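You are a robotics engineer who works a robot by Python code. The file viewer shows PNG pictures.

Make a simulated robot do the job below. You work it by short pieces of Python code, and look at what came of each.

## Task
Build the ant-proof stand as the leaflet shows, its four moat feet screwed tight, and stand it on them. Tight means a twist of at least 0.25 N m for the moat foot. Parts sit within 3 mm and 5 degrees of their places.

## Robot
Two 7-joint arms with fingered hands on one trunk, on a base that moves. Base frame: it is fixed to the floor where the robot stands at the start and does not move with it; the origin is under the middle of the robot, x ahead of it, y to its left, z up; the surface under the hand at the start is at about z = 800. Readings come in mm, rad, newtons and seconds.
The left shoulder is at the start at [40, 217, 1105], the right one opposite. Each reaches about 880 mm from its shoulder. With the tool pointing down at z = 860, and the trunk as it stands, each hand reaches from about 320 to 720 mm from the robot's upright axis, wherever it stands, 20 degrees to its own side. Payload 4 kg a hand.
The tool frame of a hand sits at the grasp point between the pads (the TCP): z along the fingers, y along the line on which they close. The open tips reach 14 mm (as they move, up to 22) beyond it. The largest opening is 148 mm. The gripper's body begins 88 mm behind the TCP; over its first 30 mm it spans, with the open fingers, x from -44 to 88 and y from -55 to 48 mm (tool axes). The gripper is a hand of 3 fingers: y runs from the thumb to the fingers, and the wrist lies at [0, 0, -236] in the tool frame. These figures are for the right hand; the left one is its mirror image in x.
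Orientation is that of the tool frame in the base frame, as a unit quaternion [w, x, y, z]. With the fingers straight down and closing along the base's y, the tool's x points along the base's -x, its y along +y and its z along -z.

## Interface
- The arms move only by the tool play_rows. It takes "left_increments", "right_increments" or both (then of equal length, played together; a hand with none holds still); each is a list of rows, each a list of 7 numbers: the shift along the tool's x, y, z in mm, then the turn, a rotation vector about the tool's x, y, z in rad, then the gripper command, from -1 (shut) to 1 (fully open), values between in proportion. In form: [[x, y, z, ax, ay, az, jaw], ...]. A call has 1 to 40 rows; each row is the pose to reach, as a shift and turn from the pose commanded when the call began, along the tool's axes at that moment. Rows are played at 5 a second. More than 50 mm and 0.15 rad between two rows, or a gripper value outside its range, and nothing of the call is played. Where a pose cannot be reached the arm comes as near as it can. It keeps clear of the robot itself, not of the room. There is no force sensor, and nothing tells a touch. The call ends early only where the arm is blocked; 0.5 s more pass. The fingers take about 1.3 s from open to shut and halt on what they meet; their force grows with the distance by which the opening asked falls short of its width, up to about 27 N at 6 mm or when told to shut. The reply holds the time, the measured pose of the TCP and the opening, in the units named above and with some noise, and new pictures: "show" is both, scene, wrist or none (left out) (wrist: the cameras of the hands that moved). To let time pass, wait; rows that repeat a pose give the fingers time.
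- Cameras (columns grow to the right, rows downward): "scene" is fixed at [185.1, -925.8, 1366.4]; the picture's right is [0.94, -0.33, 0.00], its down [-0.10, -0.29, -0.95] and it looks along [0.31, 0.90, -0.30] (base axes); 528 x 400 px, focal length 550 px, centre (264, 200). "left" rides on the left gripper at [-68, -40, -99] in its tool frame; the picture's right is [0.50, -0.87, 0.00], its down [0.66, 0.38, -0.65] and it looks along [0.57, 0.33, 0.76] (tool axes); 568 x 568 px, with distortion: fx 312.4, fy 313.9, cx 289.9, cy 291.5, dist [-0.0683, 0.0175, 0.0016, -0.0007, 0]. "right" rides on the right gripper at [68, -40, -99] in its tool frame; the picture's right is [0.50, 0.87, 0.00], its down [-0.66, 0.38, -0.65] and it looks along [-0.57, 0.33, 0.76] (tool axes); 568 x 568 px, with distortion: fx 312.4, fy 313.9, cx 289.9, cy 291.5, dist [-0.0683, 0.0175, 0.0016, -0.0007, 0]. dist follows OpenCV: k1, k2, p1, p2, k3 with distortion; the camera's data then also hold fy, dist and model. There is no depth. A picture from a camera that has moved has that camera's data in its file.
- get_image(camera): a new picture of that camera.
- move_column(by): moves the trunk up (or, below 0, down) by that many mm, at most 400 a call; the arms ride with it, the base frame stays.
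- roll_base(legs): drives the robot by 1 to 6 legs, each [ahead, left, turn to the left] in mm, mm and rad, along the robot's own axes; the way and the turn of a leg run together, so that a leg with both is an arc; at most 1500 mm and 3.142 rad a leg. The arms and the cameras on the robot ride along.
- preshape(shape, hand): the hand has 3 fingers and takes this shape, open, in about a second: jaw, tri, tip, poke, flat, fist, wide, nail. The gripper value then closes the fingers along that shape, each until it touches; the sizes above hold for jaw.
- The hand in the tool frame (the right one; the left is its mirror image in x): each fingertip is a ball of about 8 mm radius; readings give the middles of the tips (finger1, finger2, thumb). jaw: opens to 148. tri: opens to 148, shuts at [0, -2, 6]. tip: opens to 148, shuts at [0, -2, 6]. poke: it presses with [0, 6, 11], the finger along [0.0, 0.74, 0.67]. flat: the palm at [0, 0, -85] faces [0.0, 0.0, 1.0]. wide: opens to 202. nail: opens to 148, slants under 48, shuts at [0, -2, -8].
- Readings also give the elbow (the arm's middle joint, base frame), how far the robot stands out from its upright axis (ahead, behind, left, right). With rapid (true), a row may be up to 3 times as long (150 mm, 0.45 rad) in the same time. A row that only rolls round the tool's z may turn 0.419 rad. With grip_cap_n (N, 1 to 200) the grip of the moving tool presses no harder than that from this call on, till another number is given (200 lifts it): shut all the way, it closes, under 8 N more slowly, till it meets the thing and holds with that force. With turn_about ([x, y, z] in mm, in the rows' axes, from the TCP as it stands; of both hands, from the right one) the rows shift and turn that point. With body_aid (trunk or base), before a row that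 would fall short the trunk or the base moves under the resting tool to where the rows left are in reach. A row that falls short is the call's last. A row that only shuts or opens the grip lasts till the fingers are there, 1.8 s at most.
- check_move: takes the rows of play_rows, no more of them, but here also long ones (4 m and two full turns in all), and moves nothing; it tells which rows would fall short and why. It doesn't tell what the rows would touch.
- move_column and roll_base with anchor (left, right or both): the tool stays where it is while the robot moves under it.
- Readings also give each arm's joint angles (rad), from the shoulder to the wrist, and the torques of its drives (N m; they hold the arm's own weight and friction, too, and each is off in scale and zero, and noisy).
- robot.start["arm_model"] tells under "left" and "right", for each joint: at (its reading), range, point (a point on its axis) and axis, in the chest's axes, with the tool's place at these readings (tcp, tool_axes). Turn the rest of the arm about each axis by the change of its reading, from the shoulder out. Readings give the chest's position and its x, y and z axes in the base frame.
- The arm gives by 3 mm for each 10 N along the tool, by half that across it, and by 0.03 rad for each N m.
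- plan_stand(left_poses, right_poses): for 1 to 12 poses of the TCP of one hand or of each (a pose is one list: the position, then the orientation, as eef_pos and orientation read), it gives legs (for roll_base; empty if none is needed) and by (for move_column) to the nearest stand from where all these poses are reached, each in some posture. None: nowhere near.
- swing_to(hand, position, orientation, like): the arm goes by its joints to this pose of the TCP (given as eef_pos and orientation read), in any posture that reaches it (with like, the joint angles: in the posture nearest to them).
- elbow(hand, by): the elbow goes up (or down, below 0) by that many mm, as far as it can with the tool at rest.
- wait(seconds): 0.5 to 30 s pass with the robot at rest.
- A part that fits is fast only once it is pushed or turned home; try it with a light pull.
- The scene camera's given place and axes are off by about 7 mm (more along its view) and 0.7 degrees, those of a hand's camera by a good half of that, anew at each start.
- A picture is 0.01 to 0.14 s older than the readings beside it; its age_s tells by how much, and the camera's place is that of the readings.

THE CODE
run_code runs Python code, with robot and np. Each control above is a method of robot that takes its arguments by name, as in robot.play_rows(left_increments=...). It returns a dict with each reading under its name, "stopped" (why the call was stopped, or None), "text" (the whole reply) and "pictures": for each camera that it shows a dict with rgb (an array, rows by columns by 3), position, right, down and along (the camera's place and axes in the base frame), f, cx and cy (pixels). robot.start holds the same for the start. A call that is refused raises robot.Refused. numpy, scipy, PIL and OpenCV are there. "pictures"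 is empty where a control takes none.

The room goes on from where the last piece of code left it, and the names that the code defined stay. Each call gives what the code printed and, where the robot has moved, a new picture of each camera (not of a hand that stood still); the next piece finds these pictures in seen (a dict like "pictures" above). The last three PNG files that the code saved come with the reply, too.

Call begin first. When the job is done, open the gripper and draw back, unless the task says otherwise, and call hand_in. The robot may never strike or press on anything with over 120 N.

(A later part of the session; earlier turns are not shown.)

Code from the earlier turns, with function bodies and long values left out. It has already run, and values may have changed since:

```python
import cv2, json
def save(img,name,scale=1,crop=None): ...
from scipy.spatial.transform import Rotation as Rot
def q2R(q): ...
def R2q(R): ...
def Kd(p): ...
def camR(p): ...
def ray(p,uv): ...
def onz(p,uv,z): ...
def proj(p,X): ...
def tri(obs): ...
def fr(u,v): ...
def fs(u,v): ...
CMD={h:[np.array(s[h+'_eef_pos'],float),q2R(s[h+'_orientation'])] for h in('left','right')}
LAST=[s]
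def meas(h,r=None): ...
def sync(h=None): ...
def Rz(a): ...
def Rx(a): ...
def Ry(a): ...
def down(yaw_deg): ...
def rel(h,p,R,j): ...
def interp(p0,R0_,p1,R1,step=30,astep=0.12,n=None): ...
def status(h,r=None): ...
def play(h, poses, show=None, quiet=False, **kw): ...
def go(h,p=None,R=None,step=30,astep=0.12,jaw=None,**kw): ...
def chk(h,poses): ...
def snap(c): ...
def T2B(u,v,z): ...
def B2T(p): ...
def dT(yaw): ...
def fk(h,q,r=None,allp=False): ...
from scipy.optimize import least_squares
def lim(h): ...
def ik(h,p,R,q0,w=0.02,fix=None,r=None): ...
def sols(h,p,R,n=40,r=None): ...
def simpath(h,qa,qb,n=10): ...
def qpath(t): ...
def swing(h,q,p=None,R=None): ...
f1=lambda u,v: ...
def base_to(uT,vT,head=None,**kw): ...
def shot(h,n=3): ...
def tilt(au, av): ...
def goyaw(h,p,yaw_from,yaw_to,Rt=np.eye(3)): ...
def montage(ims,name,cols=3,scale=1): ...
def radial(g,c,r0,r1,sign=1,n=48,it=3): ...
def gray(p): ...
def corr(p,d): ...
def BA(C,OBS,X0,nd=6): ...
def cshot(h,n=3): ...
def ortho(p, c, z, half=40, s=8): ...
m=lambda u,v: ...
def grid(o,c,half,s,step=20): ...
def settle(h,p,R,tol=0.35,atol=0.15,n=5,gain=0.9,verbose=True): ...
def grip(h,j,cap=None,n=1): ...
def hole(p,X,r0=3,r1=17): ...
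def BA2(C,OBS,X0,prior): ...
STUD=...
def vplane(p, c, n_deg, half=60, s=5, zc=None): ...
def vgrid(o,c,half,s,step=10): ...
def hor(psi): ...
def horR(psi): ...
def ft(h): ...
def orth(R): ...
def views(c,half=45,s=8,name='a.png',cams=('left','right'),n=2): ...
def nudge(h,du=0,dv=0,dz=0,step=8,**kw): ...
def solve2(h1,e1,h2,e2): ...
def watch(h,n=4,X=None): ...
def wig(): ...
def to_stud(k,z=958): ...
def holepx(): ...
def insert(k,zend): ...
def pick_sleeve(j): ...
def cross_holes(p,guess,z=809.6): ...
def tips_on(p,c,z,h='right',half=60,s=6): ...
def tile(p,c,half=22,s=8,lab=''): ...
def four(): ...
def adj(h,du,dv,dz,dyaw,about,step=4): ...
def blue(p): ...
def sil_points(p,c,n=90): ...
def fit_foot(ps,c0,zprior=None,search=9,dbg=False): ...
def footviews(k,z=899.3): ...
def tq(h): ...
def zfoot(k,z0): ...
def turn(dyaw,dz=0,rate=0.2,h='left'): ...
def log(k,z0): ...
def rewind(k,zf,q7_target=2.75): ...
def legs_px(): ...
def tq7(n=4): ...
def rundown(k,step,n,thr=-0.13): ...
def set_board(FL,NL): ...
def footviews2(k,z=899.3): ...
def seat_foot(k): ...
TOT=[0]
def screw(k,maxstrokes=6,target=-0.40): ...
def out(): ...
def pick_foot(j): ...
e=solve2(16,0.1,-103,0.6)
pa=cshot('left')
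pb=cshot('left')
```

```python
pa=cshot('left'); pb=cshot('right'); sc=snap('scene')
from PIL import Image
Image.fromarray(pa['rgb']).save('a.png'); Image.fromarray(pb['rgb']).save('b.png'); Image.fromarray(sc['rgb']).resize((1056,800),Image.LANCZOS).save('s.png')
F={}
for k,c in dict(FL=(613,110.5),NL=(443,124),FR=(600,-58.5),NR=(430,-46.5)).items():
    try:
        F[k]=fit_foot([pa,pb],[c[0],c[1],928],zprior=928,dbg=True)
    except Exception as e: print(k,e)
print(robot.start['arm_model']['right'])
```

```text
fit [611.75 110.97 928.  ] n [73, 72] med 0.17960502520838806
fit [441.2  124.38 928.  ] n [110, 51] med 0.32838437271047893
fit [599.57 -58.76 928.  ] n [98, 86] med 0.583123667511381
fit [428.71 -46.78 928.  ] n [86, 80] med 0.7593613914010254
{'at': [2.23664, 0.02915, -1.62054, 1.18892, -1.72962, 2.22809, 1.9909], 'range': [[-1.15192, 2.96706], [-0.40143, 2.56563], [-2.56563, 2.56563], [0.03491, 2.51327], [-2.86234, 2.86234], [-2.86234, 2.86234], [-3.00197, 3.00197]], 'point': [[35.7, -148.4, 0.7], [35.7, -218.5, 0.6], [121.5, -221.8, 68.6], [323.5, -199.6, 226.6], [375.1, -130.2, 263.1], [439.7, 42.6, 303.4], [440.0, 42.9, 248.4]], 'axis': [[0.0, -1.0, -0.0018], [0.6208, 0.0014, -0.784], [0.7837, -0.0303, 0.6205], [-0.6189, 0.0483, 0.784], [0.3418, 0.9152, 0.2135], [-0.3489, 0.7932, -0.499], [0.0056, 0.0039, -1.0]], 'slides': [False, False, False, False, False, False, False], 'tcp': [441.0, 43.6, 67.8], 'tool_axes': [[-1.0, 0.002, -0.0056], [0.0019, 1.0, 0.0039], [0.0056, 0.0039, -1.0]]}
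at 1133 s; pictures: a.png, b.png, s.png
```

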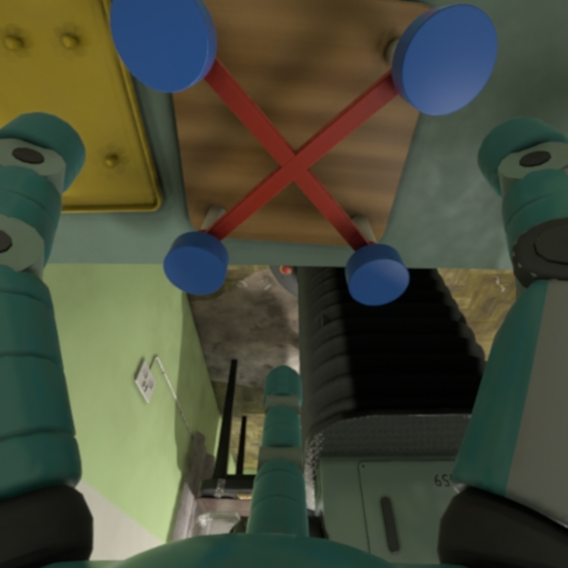

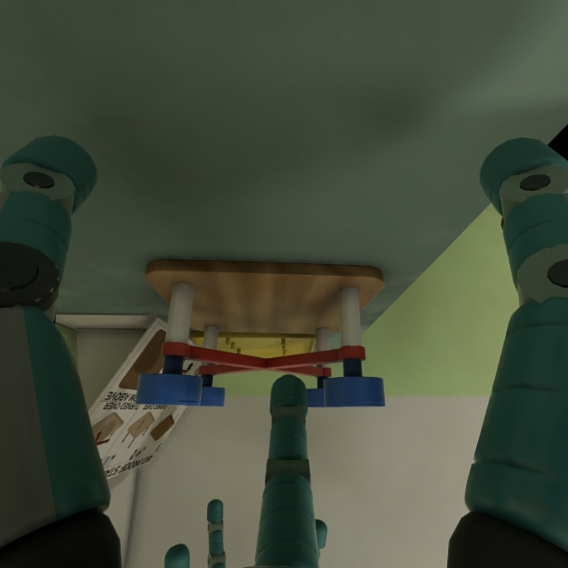

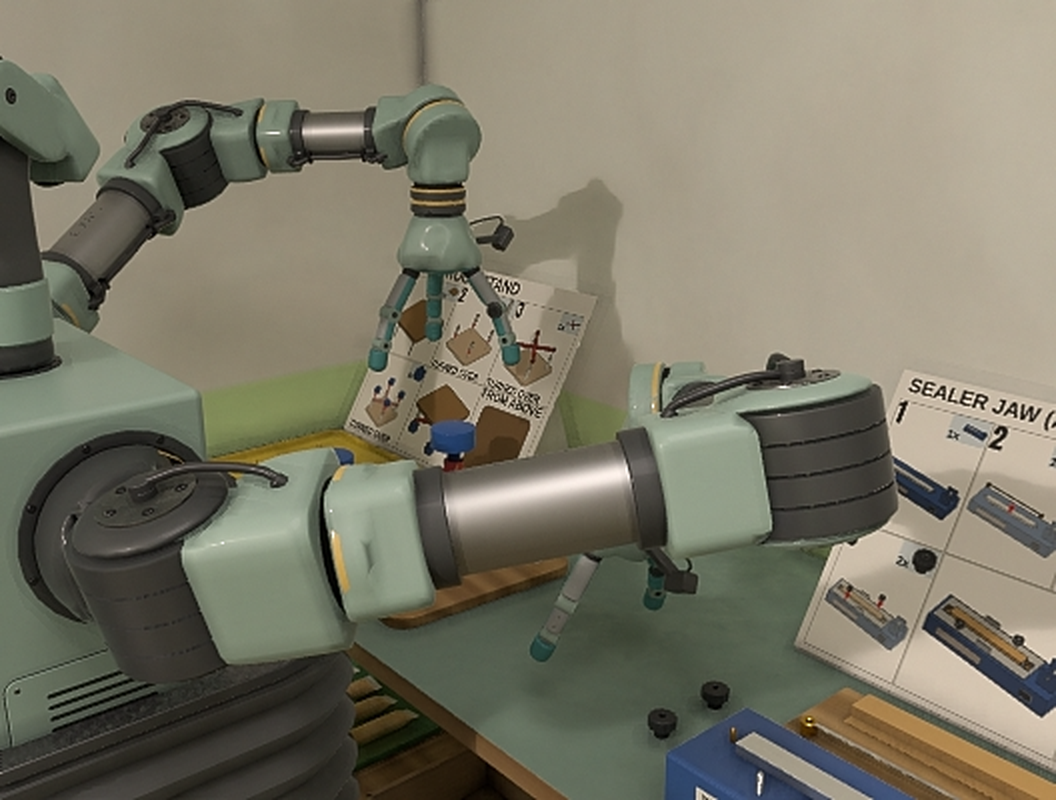

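```python
set_board(F['FL'][:2],F['NL'][:2])
print('elbows',B2T(LAST[0]['left_elbow']),B2T(LAST[0]['right_elbow']))
print({k:v for k,v in LAST[0].items() if 'out' in k or 'chest' in k})
cen=np.mean([STUD[k][:2] for k in STUD],0); aa=STUD['FL'][:2]-STUD['NL'][:2]; aa/=np.linalg.norm(aa); bb=np.array([-aa[1],aa[0]])
print(cen,aa,np.degrees(np.arctan2(aa[1],aa[0])))
A3=T2B(aa[0],aa[1],0); B3=T2B(bb[0],bb[1],0); Z3=np.array([0,0,1.])
P0=T2B(*(cen-120*bb),800)
def Rax(th): return Rot.from_rotvec(np.radians(th)*A3).as_matrix()
def tip1(th,p,R):
    if th<=90: return P0+Rax(th)@(p-P0),Rax(th)@R
    p1=P0+Rax(90)@(p-P0); P1=P0-12*B3
    return P1+Rax(th-90)@(p1-P1),Rax(th)@R
pg=T2B(STUD['NL'][0],STUD['NL'][1],921.5)
rr=dict(LAST[0]); rr['chest position']=np.array(LAST[0]['chest position'])+T2B(0,50,0)
for yaw in (0,60,120,180):
    q=np.array(LAST[0]['right_joint angles'])
    print('yaw',yaw)
    for th in (0,0,20,40,60,80,94):
        p,R=tip1(th,pg,dT(yaw)); q,e=ik('right',p,R,q,r=rr); P,RR,pts,ax=fk('right',q,r=rr,allp=True)
        print(' ',th,round(e,1),q.round(2),'tcp',B2T(P).round(),'elb',B2T(pts[3]).round(),'wr',B2T(pts[5]).round())
q=np.array(LAST[0]['left_joint angles'])
for tgt in [(500,300,1080),(420,300,1080),(450,330,1100)]:
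    q2,e=ik('left',T2B(*tgt),dT(-240),q,r=rr); P,RR,pts,ax=fk('left',q2,r=rr,allp=True); print(tgt,e,q2.round(2),B2T(pts[3]).round())
```

```text
{'NR': array([428.29, -45.43, 899.3 ]), 'FR': array([597.97, -58.77, 899.3 ]), 'NL': array([441.64, 124.34, 899.3 ]), 'FL': array([611.31, 111.01, 899.3 ])}
elbows [ 333.75  224.5  1270.6 ] [ 339.68 -586.99 1152.4 ]
{"left joints allow a turn about the tool's z of": [2.094, -4.363], 'stands out': [635.0, 276.0, 454.0, 511.0], 'chest position': [76.6, -130.6, 1084.8], 'chest axes': [[0.9329, 0.36, -0.0047], [-0.36, 0.9329, 0.0001], [0.0044, 0.0016, 1.0]]}
[519.8   32.79] [ 1.   -0.08] -4.494032117267715
yaw 0
  0 0.9 [ 1.76 -0.4  -1.57  1.05 -2.02  1.94  2.39] tcp [442. 124. 921.] elb [ 378. -149. 1145.] wr [ 441.  123. 1157.]
  0 0.9 [ 1.76 -0.4  -1.57  1.05 -2.02  1.94  2.39] tcp [442. 124. 921.] elb [ 378. -149. 1145.] wr [ 441.  123. 1157.]
  20 0.0 [ 1.67 -0.03 -1.3   1.58 -2.08  1.8   2.64] tcp [437.  71. 984.] elb [ 420. -278. 1129.] wr [ 431.  -10. 1206.]
  40 0.0 [ 1.48  0.28 -1.04  1.96 -2.07  1.66  2.73] tcp [ 432.   -1. 1025.] elb [ 417. -396. 1069.] wr [ 420. -152. 1205.]
  60 0.0 [ 1.16  0.56 -0.73  2.18 -1.93  1.44  2.64] tcp [ 425.  -83. 1038.] elb [ 361. -496.  978.] wr [ 409. -286. 1156.]
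  80 0.0 [ 0.67  0.69 -0.33  2.21 -1.63  1.26  2.27] tcp [ 419. -164. 1023.] elb [ 257. -545.  876.] wr [ 401. -395. 1064.]
  94 0.0 [ 0.34  0.64 -0.07  2.11 -1.4   1.3   1.88] tcp [ 415. -215.  997.] elb [ 186. -533.  817.] wr [ 397. -450.  980.]
yaw 60
  0 0.9 [ 1.76 -0.4  -1.57  1.05 -2.02  1.94  1.34] tcp [442. 124. 921.] elb [ 378. -149. 1145.] wr [ 441.  123. 1157.]
  0 0.9 [ 1.76 -0.4  -1.57  1.05 -2.02  1.94  1.34] tcp [442. 124. 921.] elb [ 378. -149. 1145.] wr [ 441.  123. 1157.]
  20 0.0 [ 1.67 -0.03 -1.3   1.58 -2.08  1.8   1.6 ] tcp [437.  71. 984.] elb [ 420. -278. 1129.] wr [ 431.  -10. 1206.]
  40 0.0 [ 1.48  0.28 -1.04  1.96 -2.07  1.66  1.68] tcp [ 432.   -1. 1025.] elb [ 417. -396. 1069.] wr [ 420. -152. 1205.]
  60 0.0 [ 1.16  0.56 -0.73  2.18 -1.93  1.44  1.6 ] tcp [ 425.  -83. 1038.] elb [ 361. -496.  979.] wr [ 409. -286. 1156.]
  80 0.0 [ 0.67  0.69 -0.33  2.21 -1.63  1.26  1.23] tcp [ 419. -164. 1023.] elb [ 257. -545.  877.] wr [ 401. -395. 1064.]
  94 0.0 [ 0.34  0.64 -0.07  2.11 -1.4   1.3   0.84] tcp [ 415. -215.  997.] elb [ 186. -533.  817.] wr [ 397. -450.  981.]
yaw 120
  0 0.9 [ 1.76 -0.4  -1.57  1.05 -2.02  1.94  0.3 ] tcp [442. 124. 921.] elb [ 378. -149. 1145.] wr [ 441.  123. 1157.]
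  0 0.9 [ 1.76 -0.4  -1.57  1.05 -2.02  1.94  0.3 ] tcp [442. 124. 921.] elb [ 378. -149. 1145.] wr [ 441.  123. 1157.]
  20 0.0 [ 1.67 -0.03 -1.3   1.58 -2.08  1.8   0.55] tcp [437.  71. 984.] elb [ 420. -278. 1129.] wr [ 431.  -10. 1206.]
  40 0.0 [ 1.48  0.28 -1.04  1.96 -2.07  1.66  0.64] tcp [ 432.   -1. 1025.] elb [ 417. -396. 1069.] wr [ 420. -152. 1205.]
  60 0.0 [ 1.16  0.56 -0.73  2.18 -1.93  1.44  0.55] tcp [ 425.  -83. 1038.] elb [ 361. -496.  979.] wr [ 409. -286. 1156.]
  80 0.0 [ 0.67  0.69 -0.33  2.21 -1.63  1.26  0.18] tcp [ 419. -164. 1023.] elb [ 257. -545.  876.] wr [ 401. -395. 1064.]
  94 0.0 [ 0.34  0.64 -0.07  2.11 -1.4   1.3  -0.21] tcp [ 415. -215.  997.] elb [ 186. -533.  817.] wr [ 397. -450.  980.]
yaw 180
  0 0.9 [ 1.76 -0.4  -1.57  1.05 -2.02  1.94 -0.75] tcp [442. 124. 921.] elb [ 378. -149. 1145.] wr [ 441.  123. 1157.]
  0 0.9 [ 1.76 -0.4  -1.57  1.05 -2.02  1.94 -0.75] tcp [442. 124. 921.] elb [ 378. -149. 1145.] wr [ 441.  123. 1157.]
  20 0.0 [ 1.67 -0.03 -1.3   1.58 -2.08  1.8  -0.5 ] tcp [437.  71. 984.] elb [ 420. -278. 1129.] wr [ 431.  -10. 1206.]
  40 0.0 [ 1.48  0.28 -1.04  1.96 -2.07  1.66 -0.41] tcp [ 432.   -1. 1025.] elb [ 417. -396. 1069.] wr [ 420. -152. 1205.]
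  60 0.0 [ 1.16  0.56 -0.73  2.18 -1.93  1.44 -0.5 ] tcp [ 425.  -83. 1038.] elb [ 361. -496.  978.] wr [ 409. -286. 1156.]
  80 0.0 [ 0.67  0.69 -0.33  2.21 -1.63  1.26 -0.87] tcp [ 419. -164. 1023.] elb [ 257. -545.  876.] wr [ 401. -395. 1064.]
  94 0.0 [ 0.34  0.64 -0.07  2.11 -1.4   1.3  -1.26] tcp [ 415. -215.  997.] elb [ 186. -533.  817.] wr [ 397. -450.  980.]
(500, 300, 1080) 3.675005299644649e-06 [ 2.34  0.92 -2.06  1.42 -1.95  2.23  0.16] [ 245.  389. 1245.]
(420, 300, 1080) 4.211676829869723e-06 [ 2.46  1.11 -2.01  1.74 -2.03  2.37  0.25] [ 190.  429. 1223.]
(450, 330, 1100) 3.4229431770543974e-06 [ 2.5   1.03 -2.12  1.52 -2.03  2.37  0.07] [ 200.  415. 1244.]
at 1133 s; pictures: none, as the robot has not moved
```

```python
go('left',T2B(500,240,1085),dT(-240),step=25,astep=0.12)
print('elbows',B2T(LAST[0]['left_elbow']))
go('right',T2B(470,-230,1020),dT(60),step=25,astep=0.1)
print('elbows',B2T(LAST[0]['right_elbow']))
```

```text
left t 1136.6 pos [ 378.8  404.7 1084.9] err [ 0.13 -0.53 -0.1 ] rerr(deg) [-0.04 -0.11 -0.2 ] w 146.9 q [ 2.38  0.9  -2.09  1.46 -1.9   2.21  0.21] stop None
elbows [ 244.08  337.81 1253.5 ]
right t 1138.5 pos [ 521.8  -43.  1017.8] err [ 0.36  0.56 -2.2 ] rerr(deg) [ 0.25  0.06 -0.06] w 146.6 q [ 2.25  0.38 -1.99  1.76 -1.45  1.62  1.22] stop None
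elbows [ 337.72 -477.49 1294.9 ]
at 1138 s; pictures: scene, right, left
```

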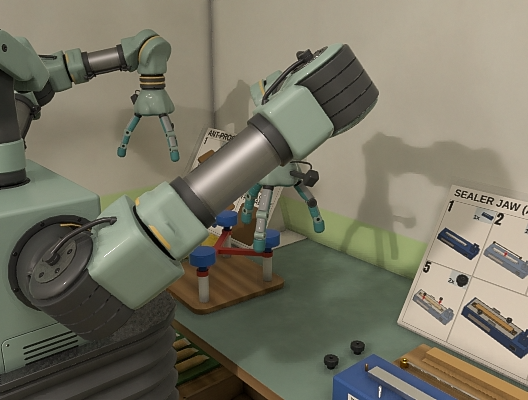

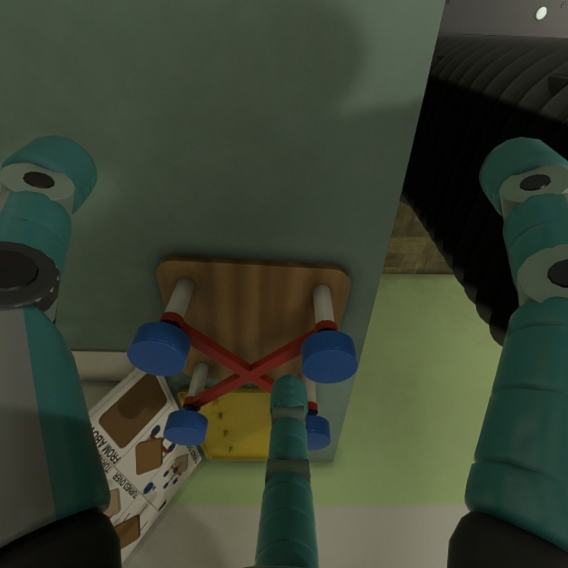

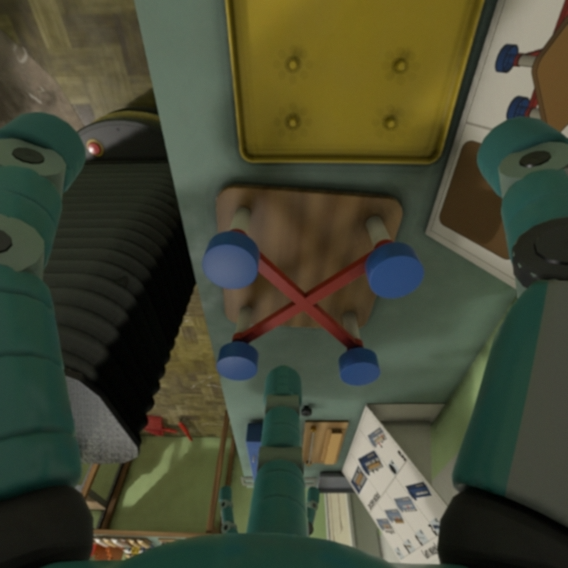

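```python
base_to(19,-98,head=0.3717)
print(B2T(CMD['left'][0]),B2T(CMD['right'][0]))
go('left',T2B(510,330,1085),dT(-240),step=20); print('elbows',B2T(LAST[0]['left_elbow']))
Rg=dT(150)
path=[(pg+np.array([0,0,90]),Rg),(pg,Rg)]+[tip1(th,pg,Rg) for th in (10,20,30,40,50,60,70,80,90,94)]
r=chk('right',path)
```

```text
base [ 16.91 -97.29   0.  ] 0.37 None chest axes: [[0.9322, 0.3618, -0.0042], [-0.3618, 0.9323, -0.0009], [0.0036, 0.0024, 1.0]] elbows [ 238.53  386.88 1256.5 ] [ 338.2  -423.69 1297.8 ]
[ 499.29  291.76 1083.9 ] [ 470.   -178.41 1018.9 ]
left t 1142.2 pos [ 357.3  490.3 1084.5] err [ 2.01 -2.42 -0.5 ] rerr(deg) [-0.04 -0.11 -0.09] w 146.9 q [ 2.38  0.9  -2.15  1.33 -1.93  2.22  0.07] stop None
elbows [ 242.41  388.59 1255.6 ]
every row is in reach
right fingertips at the last pose, as now bent (base frame): [[507.0, -25.0, 930.0], [385.0, -67.0, 991.0], [499.0, -38.0, 1071.0]]
at 1142 s; pictures: scene, right, left
```

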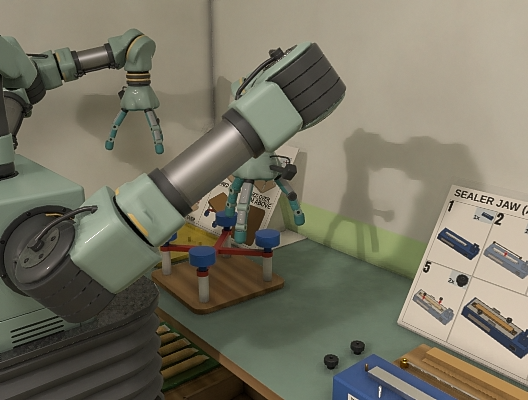

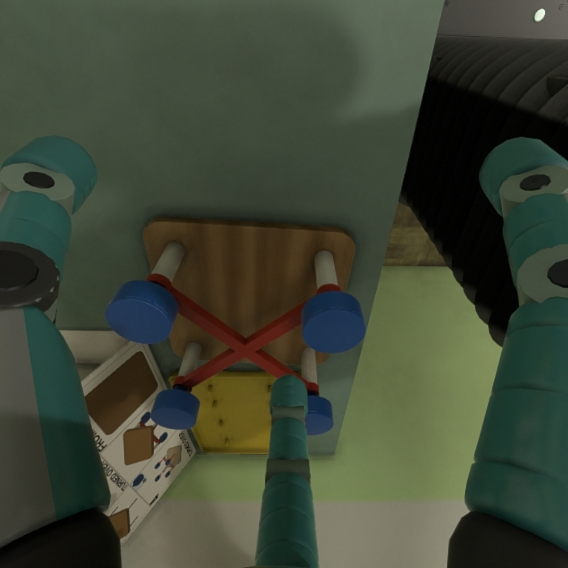

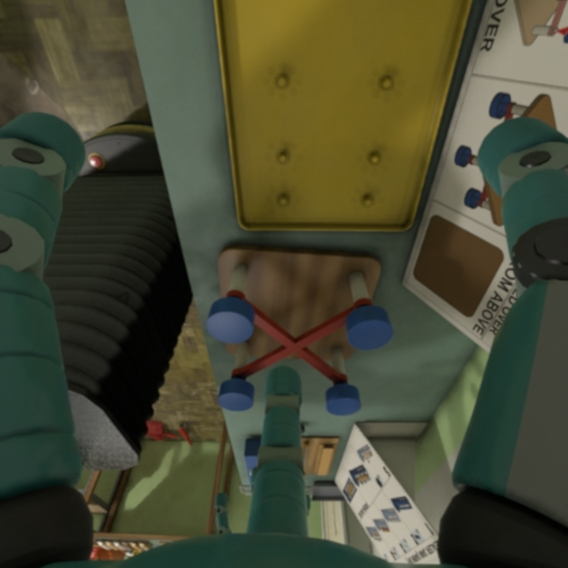

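```python
Rg=dT(175.5); up=np.array([0,0,100.])
go('right',pg+up,Rg,step=25,astep=0.12); print('elbow',B2T(LAST[0]['right_elbow']))
pa=cshot('right')
for t0,t1 in ((0,30),(30,60),(60,80),(80,94)):
    ps=[tip1(th,pg,Rg) for th in np.linspace(t0,t1,7)[1:]]
    r=play('right',[(p+up*0.6,R) if t0>0 else (p+up*(1-0.4*(i+1)/6),R) for i,(p,R) in enumerate(ps)])
    print('elbow',B2T(LAST[0]['right_elbow']))
    if r['stopped'] or LAST[0]['right_elbow'][2]<960: break
```

```text
right t 1147.6 pos [ 371.   270.6 1021.3] err [ 4.7  -5.67 -0.2 ] rerr(deg) [ 0.13 -0.1  -3.47] w 146.6 q [ 2.03 -0.38 -1.62  0.97 -1.75  1.99 -0.73] stop None
elbow [ 352.85 -152.38 1230.5 ]
right t 1149.4 pos [ 390.   182.3 1066.8] err [-1.81 -9.51 -1.  ] rerr(deg) [ 0.33  0.07 -3.6 ] w 146.6 q [ 1.84  0.19 -1.28  1.78 -1.83  1.58 -0.22] stop None
elbow [ 407.46 -357.53 1191.2 ]
right t 1151.2 pos [ 418.6   65.3 1099. ] err [ -7.78 -12.05   0.58] rerr(deg) [ 0.18 -0.21 -3.55] w 146.6 q [ 1.46  0.7  -0.91  2.23 -1.75  1.23 -0.19] stop None
elbow [ 356.81 -530.66 1073.8 ]
right t 1153.7 pos [ 437.8  -13.  1083. ] err [-12.11 -12.45  -0.13] rerr(deg) [-0.04 -0.06 -3.35] w 146.6 q [ 0.95  0.97 -0.58  2.32 -1.4   0.89 -0.55] stop None
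elbow [ 250.85 -606.98  978.  ]
right t 1155.5 pos [ 449.8  -63.8 1054.3] err [-15.01 -13.93  -2.71] rerr(deg) [ 0.21  0.21 -3.48] w 146.6 q [ 0.43  0.98 -0.24  2.27 -1.04  0.85 -1.07] stop None
elbow [ 174.21 -615.53  908.9 ]
at 1155 s; pictures: scene, right
```

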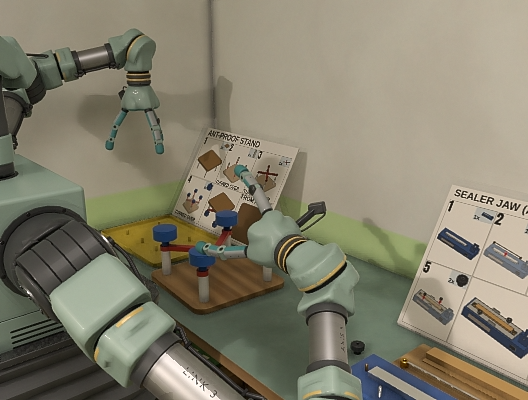

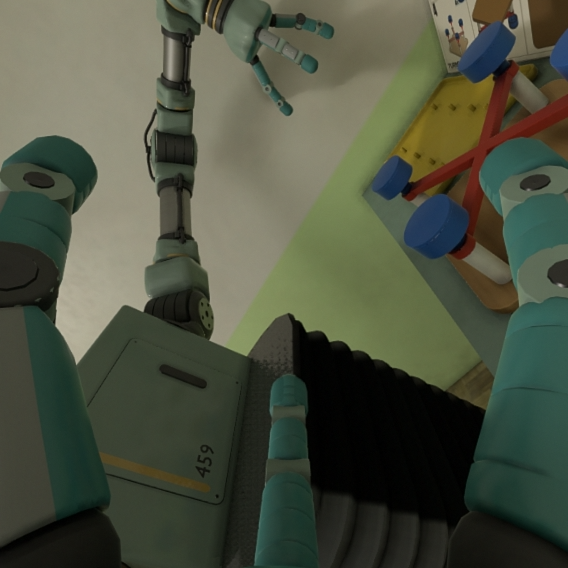

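```python
print(LAST[0]['text'])
sync('right')
ps=[tip1(th,pg,Rg) for th in np.linspace(94,20,16)]
r=play('right',[(p+up*0.7,R) for p,R in ps]); print('elbow',B2T(LAST[0]['right_elbow'])); print(r['text'].splitlines()[-3:])
r=robot.move_column(by=80); LAST[0]=r; sync()
base_to(19,-66,head=0.3717)
print(B2T(CMD['left'][0]),B2T(CMD['right'][0]))
go('left',T2B(510,330,1110),dT(-240),step=20); print('elbows',B2T(LAST[0]['left_elbow']))
```

```text
t: 1155.5
left_eef_pos: [357.1, 489.6, 1085.9]
left_orientation: [-0.001, 0.943, -0.332, 0.0]
left_gripper_width: 146.9
left_shape: jaw
left_fingertips: [[-70.5, 41.5, 5.9], [70.4, 40.9, 6.2], [-0.1, -81.5, 5.7]]
left_joint angles: [2.379, 0.897, -2.145, 1.321, -1.927, 2.22, 0.063]
left_joint torques: [12.63, -9.6, 6.83, -2.41, 0.03, 0.0, 0.15]
left_elbow: [87.1, 448.8, 1255.5]
right_eef_pos: [449.8, -63.8, 1054.3]
right_orientation: [0.728, -0.676, -0.078, 0.086]
right_gripper_width: 146.6
right_shape: jaw
right_fingertips: [[71.2, 41.3, 5.8], [-70.9, 41.9, 6.5], [-0.1, -81.7, 5.4]]
right_joint angles: [0.431, 0.981, -0.239, 2.269, -1.044, 0.848, -1.066]
right_joint torques: [8.5, 8.67, 5.24, 0.45, 0.3, -0.38, -0.14]
right_elbow: [385.9, -510.2, 908.9]
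right joints allow a turn about the tool's z of: [5.585, -2.094]
trunk travel left (down, up): [-256.0, 249.0]
robot x, y, heading: [51.1, -84.4, 0.37]
stands out: [574.0, 276.0, 562.0, 598.0]
chest position: [57.4, -83.3, 1086.9]
chest axes: [[0.9322, 0.3619, -0.0035], [-0.3619, 0.9322, -0.0002], [0.0032, 0.0015, 1.0]]
right t 1159.4 pos [ 379.3  224.8 1056.5] err [-2.59  0.15  2.16] rerr(deg) [-0.22  0.13  0.17] w 146.6 q [ 1.94 -0.01 -1.41  1.5  -1.75  1.68 -0.43] stop None
elbow [ 399.21 -285.09 1222.1 ]
['stands out: [574.0, 276.0, 564.0, 276.0]', 'chest position: [56.4, -81.1, 1085.7]', 'chest axes: [[0.9322, 0.3619, -0.0044], [-0.3619, 0.9322, -0.002], [0.0034, 0.0035, 1.0]]']
base [ 19.26 -70.08   0.  ] 0.374 None chest axes: [[0.9314, 0.3639, -0.0044], [-0.3639, 0.9315, -0.001], [0.0037, 0.0025, 1.0]] elbows [ 239.35  420.37 1336.9 ] [ 398.15 -250.65 1301.5 ]
[ 511.74  358.93 1164.3 ] [ 437.75  102.81 1135.5 ]
left t 1164.3 pos [ 355.   492.8 1110.8] err [-0.29  0.08  0.8 ] rerr(deg) [0.04 0.11 0.16] w 146.9 q [ 2.27  0.95 -2.05  1.51 -1.91  2.09  0.3 ] stop None
elbows [ 248.05  430.29 1301.6 ]
at 1164 s; pictures: scene, right, left
```

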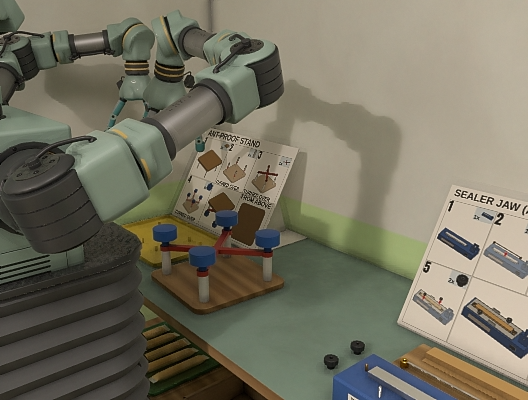

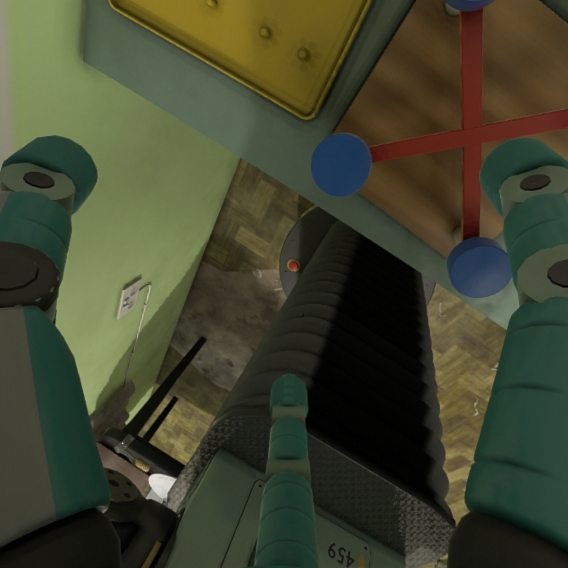

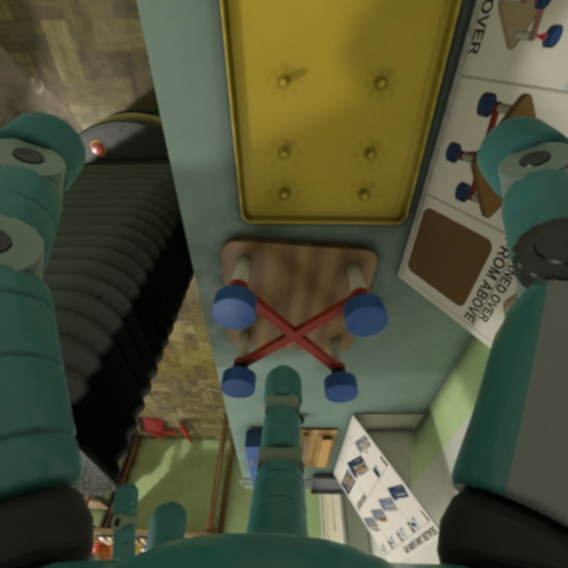

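```python
def tail(r=None):
    r=r or LAST[0]; L=r['text'].splitlines(); print([l for l in L if ':' not in l[:45] or 'short' in l or 'stop' in l], 'elbR',B2T(r['right_elbow']).round())
go('right',pg+np.array([0,0,60]),Rg,step=15,astep=0.06,jaw=0.25); tail()
pa=cshot('right'); pb=cshot('left')
c=fit_foot([pa,pb],[STUD['NL'][0],STUD['NL'][1],928],zprior=928,dbg=True)
c2=fit_foot([pa],[STUD['NL'][0],STUD['NL'][1],928],zprior=928,dbg=True)
print(B2T(meas('right')[0])); ft('right')
```

```text
right t 1167.2 pos [366.5 277.2 982. ] err [0.2  0.93 0.5 ] rerr(deg) [-0.11 -0.02  0.11] w 92.4 q [ 1.83 -0.29 -1.72  1.27 -1.8   1.73 -0.51] stop None
["right joints allow a turn about the tool's z of: [3.84, -2.443]"] elbR [ 393. -150. 1251.]
fit [443.26 122.34 928.  ] n [106, 81] med 1.0178358951956816
fit [443.48 122.54 928.  ] n [106] med 0.7839128628200817
[442.16 125.13 982.  ]
   w 92.4 [[46.6, 27.8, 6.2], [-46.7, 27.5, 6.2], [-0.1, -54.3, 6.3]]
at 1167 s; pictures: scene, right
```

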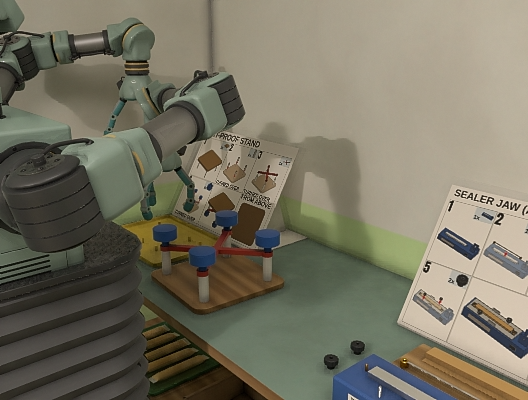

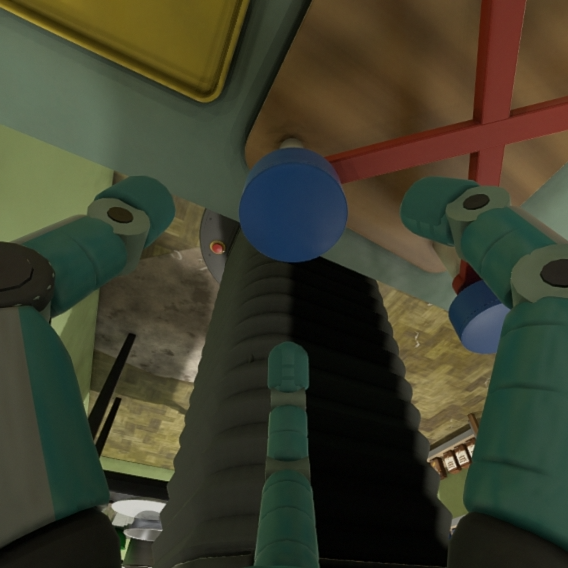

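```python
off=CMD['right'][0]-meas('right')[0]
tgt=T2B(443.3,122.6,921.5)
go('right',tgt+np.array([0,0,25]),Rg,step=10,jaw=0.1)
go('right',tgt,Rg,step=6,jaw=0.1); tail()
pa=cshot('right')
c2=fit_foot([pa],[443.3,122.6,928],zprior=928,dbg=True)
print(B2T(meas('right')[0])); ft('right'); tq('right')
```

```text
right t 1169.0 pos [367.8 275.5 946.5] err [-0.68  0.25  0.  ] rerr(deg) [ 0.02 -0.11  0.11] w 80.4 q [ 1.76 -0.28 -1.76  1.29 -1.84  1.67 -0.47] stop None
right t 1170.6 pos [368.3 276.5 921.5] err [-0.18  1.25  0.  ] rerr(deg) [ 0.02 -0.11  0.11] w 80.4 q [ 1.72 -0.29 -1.78  1.29 -1.86  1.64 -0.45] stop None
["right joints allow a turn about the tool's z of: [3.84, -2.443]"] elbR [ 399. -150. 1208.]
fit [442.77 123.21 928.  ] n [83] med 0.5529371514781664
[443.58 123.83 921.5 ]
   w 80.4 [[41.7, 24.1, 6.4], [-41.2, 23.9, 5.8], [-0.1, -47.5, 6.0]]
  torques [16.42, 1.3, 5.57, -2.13, -0.27, -0.18, -0.09]
at 1171 s; pictures: scene, right
```

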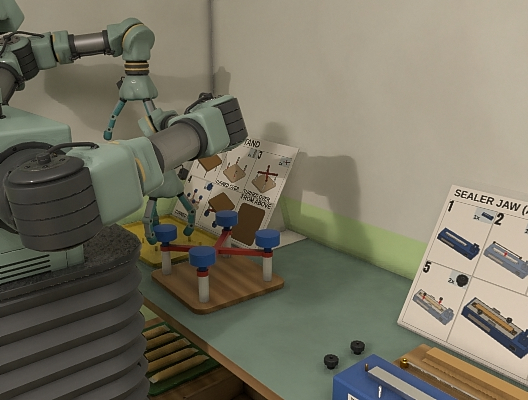

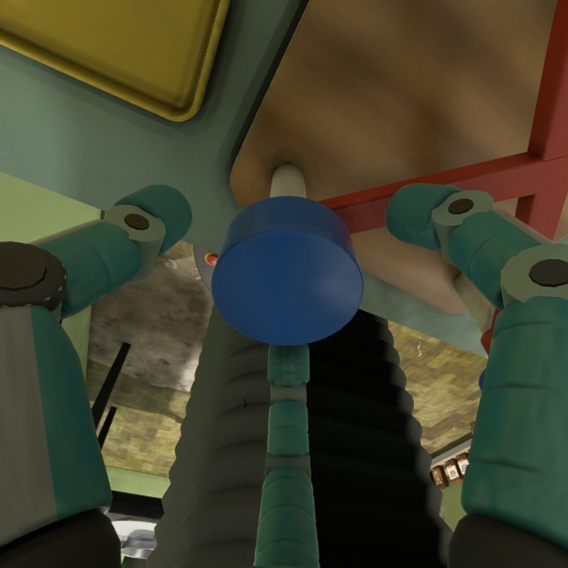

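```python
grip('right',-0.1,cap=200); grip('right',-0.35,n=2); tq('right'); status('right')
pg=CMD['right'][0].copy(); Rg=CMD['right'][1].copy()
P0=pg-205.1*B3+85*A3; P0[2]=800
def pose1(th,bias=1.5):
    p,R=tip1(th,pg,Rg)
    return p,R@Rot.from_rotvec([0,0,np.radians(bias*min(1,th/60))]).as_matrix()
r=play('right',[pose1(th) for th in (0.7,1.5,3,4.5,6,7.5,9,10.5,12)]); tail(); ft('right'); tq('right')
pb=cshot('left'); Image.fromarray(pb['rgb']).save('b.png')
```

```text
right grip 65.9 [[34.5, 19.1, 6.1], [-34.8, 19.8, 6.2], [0.2, -40.8, 5.8]]
right grip 50.6 [[27.0, 15.1, 5.2], [-29.4, 15.6, 6.0], [0.1, -31.8, 5.8]]
  torques [17.93, 1.8, 6.08, -2.22, -0.24, -0.22, -0.01]
right t 1173.5 pos [368.4 276.5 921.1] err [-0.08  1.25 -0.4 ] rerr(deg) [ 0.02 -0.11  0.22] w 50.6 q [ 1.72 -0.29 -1.78  1.29 -1.86  1.64 -0.45] stop None
right t 1175.8 pos [377.9 247.5 960.9] err [ 0.82  0.72 -0.59] rerr(deg) [-0.27 -0.08 -0.21] w 50.7 q [ 1.71 -0.05 -1.64  1.6  -1.92  1.53 -0.29] stop None
["right joints allow a turn about the tool's z of: [3.84, -2.618]"] elbR [ 420. -235. 1214.]
   w 50.7 [[28.0, 14.7, 5.9], [-28.9, 16.7, 5.1], [0.5, -32.2, 4.6]]
  torques [20.07, 1.29, 9.12, -1.66, 0.07, -0.43, 0.02]
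at 1176 s; pictures: scene, right, b.png
```

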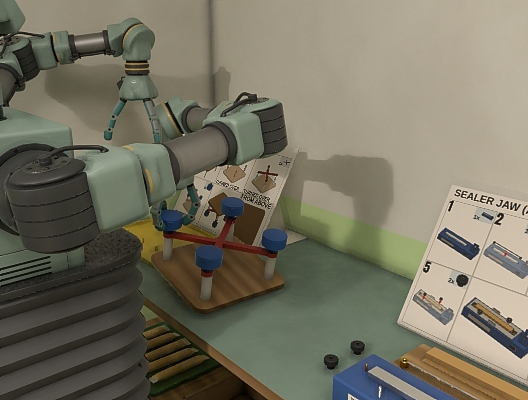

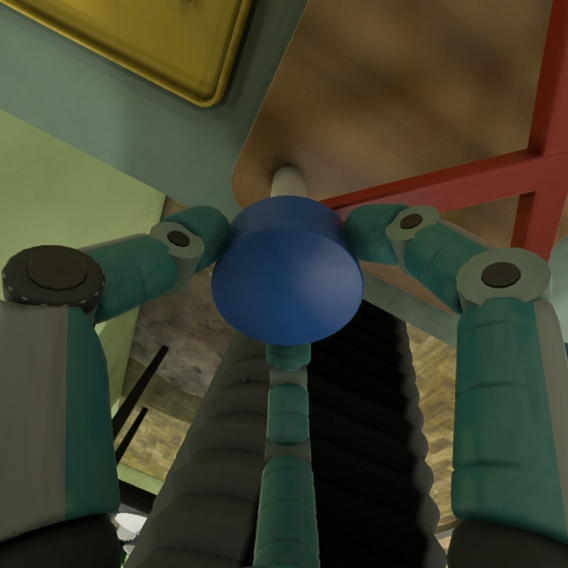

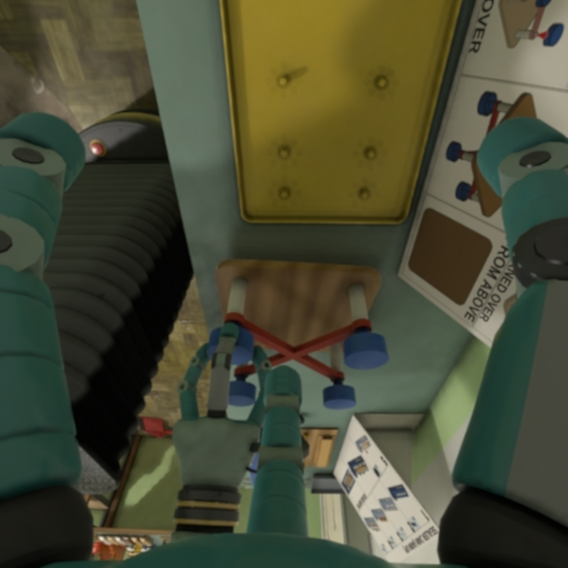

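```python
go('left',T2B(520,335,1190),dT(-240),step=20); print('elbows',B2T(LAST[0]['left_elbow']))
r=play('right',[pose1(th) for th in np.arange(14,30.1,2)]); tail(); ft('right'); tq('right')
V3=T2B(0,1,0)
p30,R30=pose1(30)
r=chk('right',[(p30+V3*d,R30) for d in (60,120,180)])
r=play('right',[(p30+V3*d,R30) for d in (2,5,9,14,20,26,32,38,44,50,55,58,60)]); tail(); ft('right'); tq('right')
```

```text
left t 1177.6 pos [ 362.2  501.6 1189.9] err [-0.59  0.59 -0.1 ] rerr(deg) [-0.07  0.15  0.16] w 146.9 q [ 2.4   0.82 -2.14  1.27 -1.91  2.27  0.05] stop None
elbows [ 251.28  398.12 1351.4 ]
right t 1180.0 pos [ 393.2  190.2 1007.5] err [-0.79 -0.59 -0.27] rerr(deg) [-0.28 -0.33 -0.05] w 50.7 q [ 1.63  0.29 -1.47  1.96 -1.96  1.35 -0.17] stop None
["right joints allow a turn about the tool's z of: [3.84, -2.793]"] elbR [ 419. -361. 1188.]
   w 50.7 [[28.0, 14.7, 5.9], [-28.5, 15.8, 5.2], [0.5, -32.2, 4.6]]
  torques [18.47, 0.95, 8.89, -1.19, -0.26, -0.83, 0.17]
every row is in reach
right fingertips at the last pose, as now bent (base frame): [[359.0, 357.0, 995.0], [304.0, 340.0, 995.0], [321.0, 389.0, 1019.0]]
right t 1183.2 pos [ 372.3  247.2 1006. ] err [ 0.1   0.5  -1.77] rerr(deg) [-0.24  0.19 -0.16] w 50.7 q [ 1.64  0.13 -1.48  1.82 -1.98  1.35 -0.14] stop None
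["right joints allow a turn about the tool's z of: [3.665, -2.793]"] elbR [ 426. -305. 1188.]
   w 50.7 [[27.1, 17.5, 6.5], [-29.8, 15.0, 4.7], [0.0, -32.2, 4.7]]
  torques [19.64, 0.47, 9.86, -0.94, -0.65, -1.82, -0.36]
at 1183 s; pictures: scene, right, left
```

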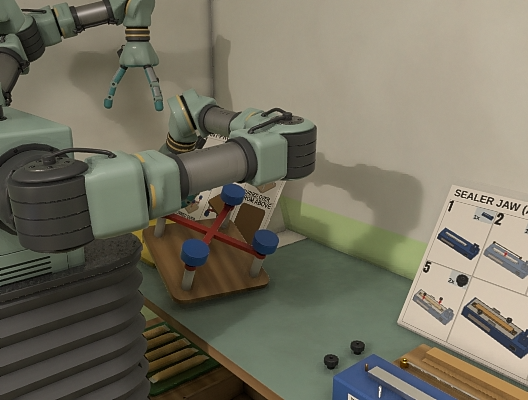

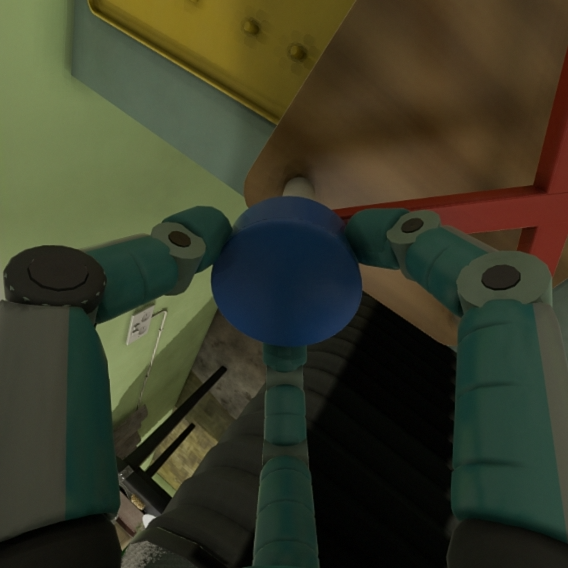

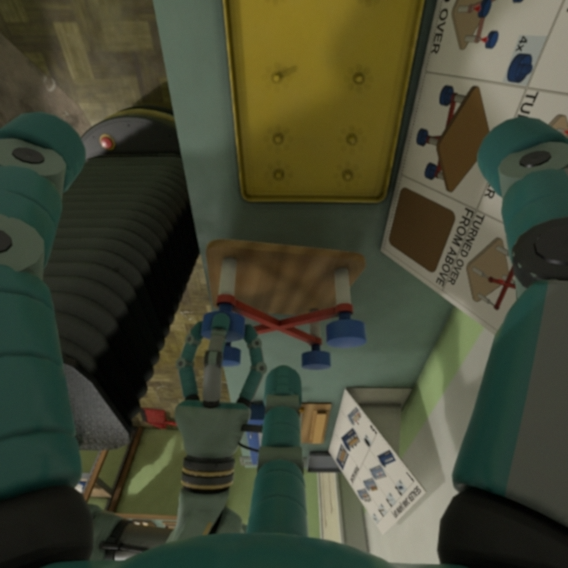

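```python
def circ(c,r,n=24):
    t=np.linspace(0,2*np.pi,n+1); return np.c_[c[0]+r*np.cos(t),c[1]+r*np.sin(t),np.full(n+1,c[2])]
def rrect(z,hw=120,r=25):
    P=[]
    for k,(sx,sy) in enumerate([(1,1),(-1,1),(-1,-1),(1,-1)]):
        for t in np.linspace(0,np.pi/2,6)+k*np.pi/2: P.append([sx*(hw-r)+r*np.cos(t),sy*(hw-r)+r*np.sin(t),z])
    P.append(P[0]); P=np.array(P)
    out=[]
    for a,b in zip(P[:-1],P[1:]):
        n=max(1,int(np.linalg.norm(b-a)/20)); out+= [a+(b-a)*i/n for i in range(n)]
    return np.array(out+[P[-1]])
LEG={'FL':(85,85),'NL':(-85,85),'FR':(85,-85),'NR':(-85,-85)}
MODEL=[rrect(0),rrect(12)]+[circ((x,y,z),27.5) for x,y in LEG.values() for z in (103,128)]
def overlay(p,S,s=2,crop=None):
    R,t=S; im=cv2.resize(p['rgb'],None,fx=s,fy=s,interpolation=cv2.INTER_CUBIC).copy()
    im=np.clip(255*(im/255.)**0.7,0,255).astype(np.uint8)
    for i,L in enumerate(MODEL):
        W=(R@L.T).T+t
        if (((W-np.array(p['position']))@np.array(p['along']))<20).any(): continue
        uv=(proj(p,W)+0.5)*s-0.5
        if np.abs(uv).max()>5000: continue
        cv2.polylines(im,[np.round(uv*8).astype(np.int32)],False,(255,255,0) if i<2 else (0,255,255),1,cv2.LINE_AA,3)
    if crop: im=im[crop[1]*s:crop[3]*s,crop[0]*s:crop[2]*s]
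    return im
R0s=np.array([A3,B3,Z3]).T; t0s=P0+120*B3
def stand1(th,d=0):
    t,R=tip1(th,t0s,R0s); return R,t+V3*d
pa=cshot('right'); pb=cshot('left'); sc=snap('scene')
S=stand1(30,60)
Image.fromarray(overlay(pb,S,4,(170,210,400,400))).save('b.png'); Image.fromarray(overlay(sc,S,4,(110,150,330,330))).save('s.png'); Image.fromarray(overlay(pa,S,1)).save('a.png')
```

```text
at 1183 s; pictures: b.png, s.png, a.png
```

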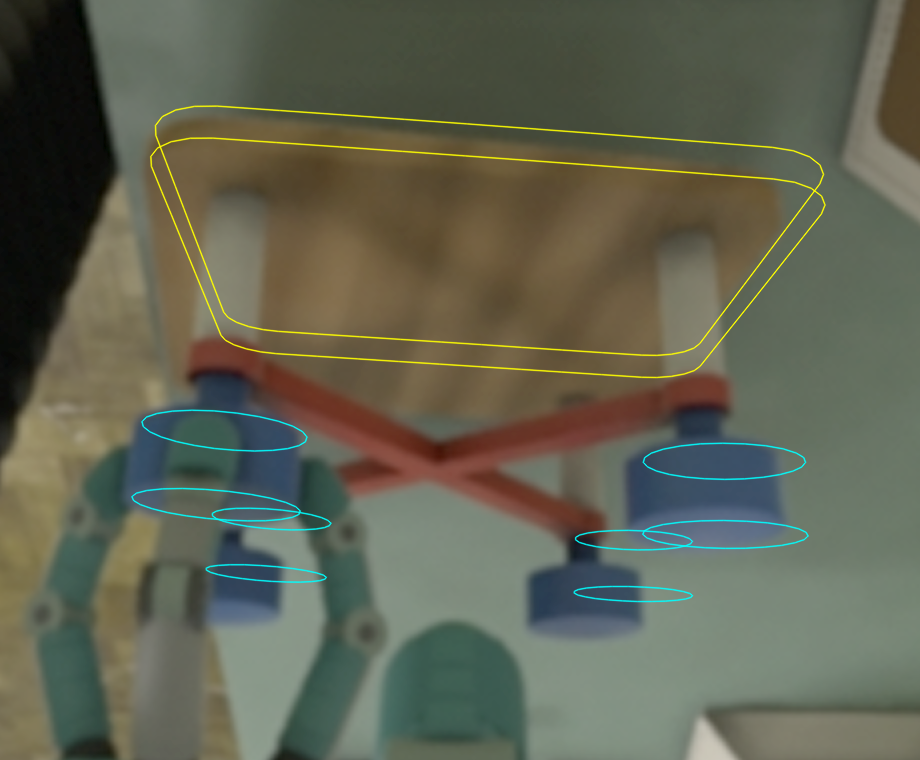

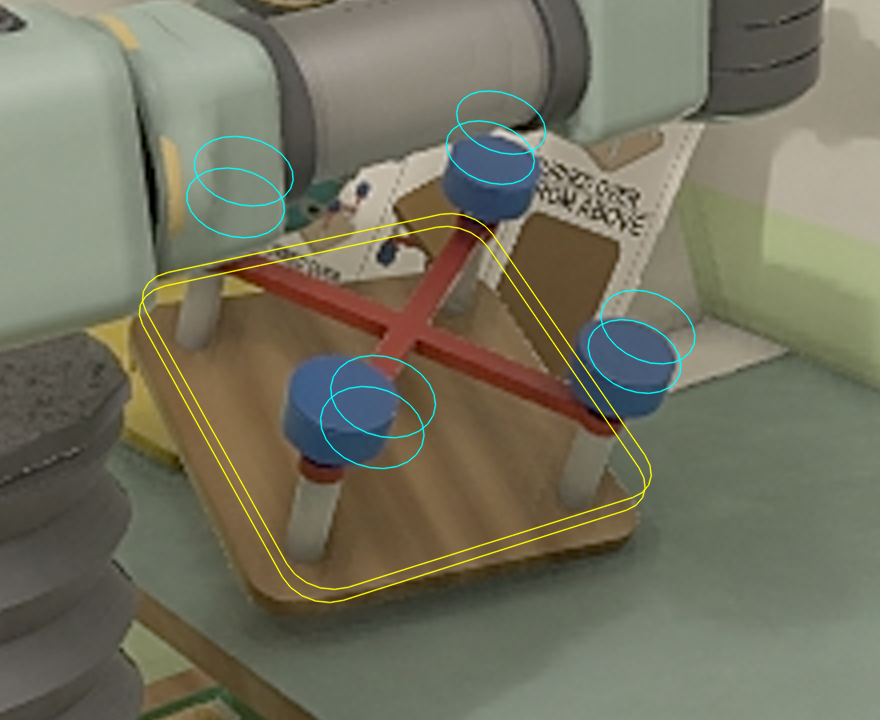

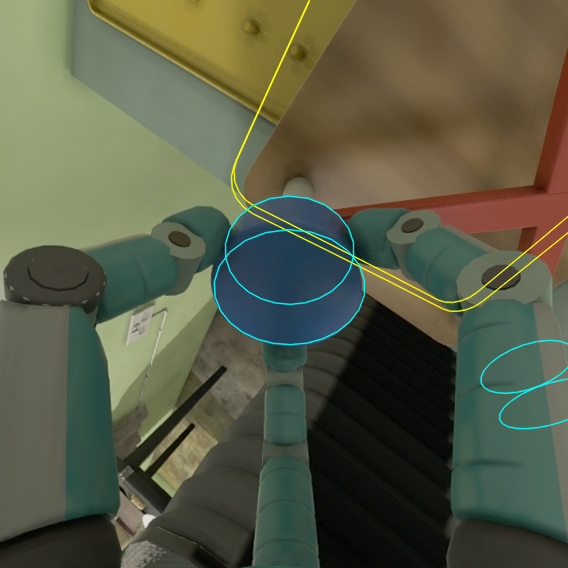

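```python
def fitS(S0,obs,edges=[],nuis=None,prior=None):
    R0_,t0_=S0
    def mk(x): return Rot.from_rotvec(x[3:6]/100).as_matrix()@R0_,t0_+x[:3]
    def f(x):
        R,t=mk(x); o=[]
        for p,X,uv in obs:
            e=proj(p,R@np.array(X,float)+t)[0]-np.array(uv)
            if p is nuis: e=e-x[6:8]
            o+=list(e)
        o+=list(0.05*x[6:8])
        if prior: o+=list(prior(R,t))
        return np.array(o)
    o=least_squares(f,np.zeros(8),loss='soft_l1'); print('res',o.fun.round(1),'nuis',o.x[6:])
    return mk(o.x)
def desc(S):
    R,t=S
    print('centre',B2T(t),'a',B2T(R[:,0]),'yaw',np.degrees(np.arctan2(*B2T(R[:,0])[[1,0]])).round(1),'pitch of a',np.degrees(np.arcsin(R[2,0])).round(1),'tilt',np.degrees(np.arctan2(R[2,1],R[2,2])).round(1))
    print('edge ends',B2T(R@[-95,-120,0]+t),B2T(R@[95,-120,0]+t),'NLcup',B2T(R@[-85,85,121.5]+t))
L=lambda x,y:(170+(x+.5)/4-.5,210+(y+.5)/4-.5); Sx=lambda x,y:(110+(x+.5)/4-.5,150+(y+.5)/4-.5)
obs=[(pb,(-85,85,12),L(237,203)),(pb,(85,85,12),L(685,243)),(pb,(85,-85,12),L(578,402)),(pb,(0,0,78.5),L(435,465)),(pb,(85,85,115.5),L(706,492)),(pb,(85,-85,115.5),L(585,602)),(pb,(-85,85,115.5),L(212,462)),
 (sc,(-85,-85,128),Sx(342,393)),(sc,(85,-85,128),Sx(630,354)),(sc,(85,85,128),Sx(495,166)),(sc,(-85,-85,12),Sx(306,548)),(sc,(85,-85,12),Sx(579,495)),(sc,(-85,85,12),Sx(196,338)),(pa,(-85,85,12),(298,189))]
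pm=meas('right')[0]
S=fitS(S,obs,nuis=sc,prior=lambda R,t:0.7*(R@[-85,85,121.5]+t-pm)); desc(S)
Rrel=meas('right')[1].T@S[0]@(R0s.T@Rg); print('rel rot in tool frame deg',np.degrees(Rot.from_matrix(Rrel).as_rotvec()))
Image.fromarray(overlay(pb,S,4,(170,210,400,400))).save('b.png'); Image.fromarray(overlay(pa,S,1)).save('a.png')
```

```text
res [ 1.7 -2.   0.7 -0.8  0.4 -0.8 -0.1 -1.6 -0.4  1.5 -0.3  0.1  0.8  0.7  0.4 -0.5 -0.1 -1.1  0.9 -1.2 -0.9  0.5 -0.7  1.2  0.4  0.9  0.5  1.1  0.1 -0.2 -1.5
  0.8  1.7] nuis [ 2.47 -4.49]
centre [504.32  55.48 857.79] a [ 0.98 -0.16 -0.07] yaw -9.4 pitch of a -3.8 tilt 23.5
edge ends [389.64 -37.07 816.46] [576.65 -68.12 803.79] NLcup [ 435.06   96.99 1008.42]
rel rot in tool frame deg [-6.19 -1.01  5.12]
at 1183 s; pictures: b.png, a.png
```

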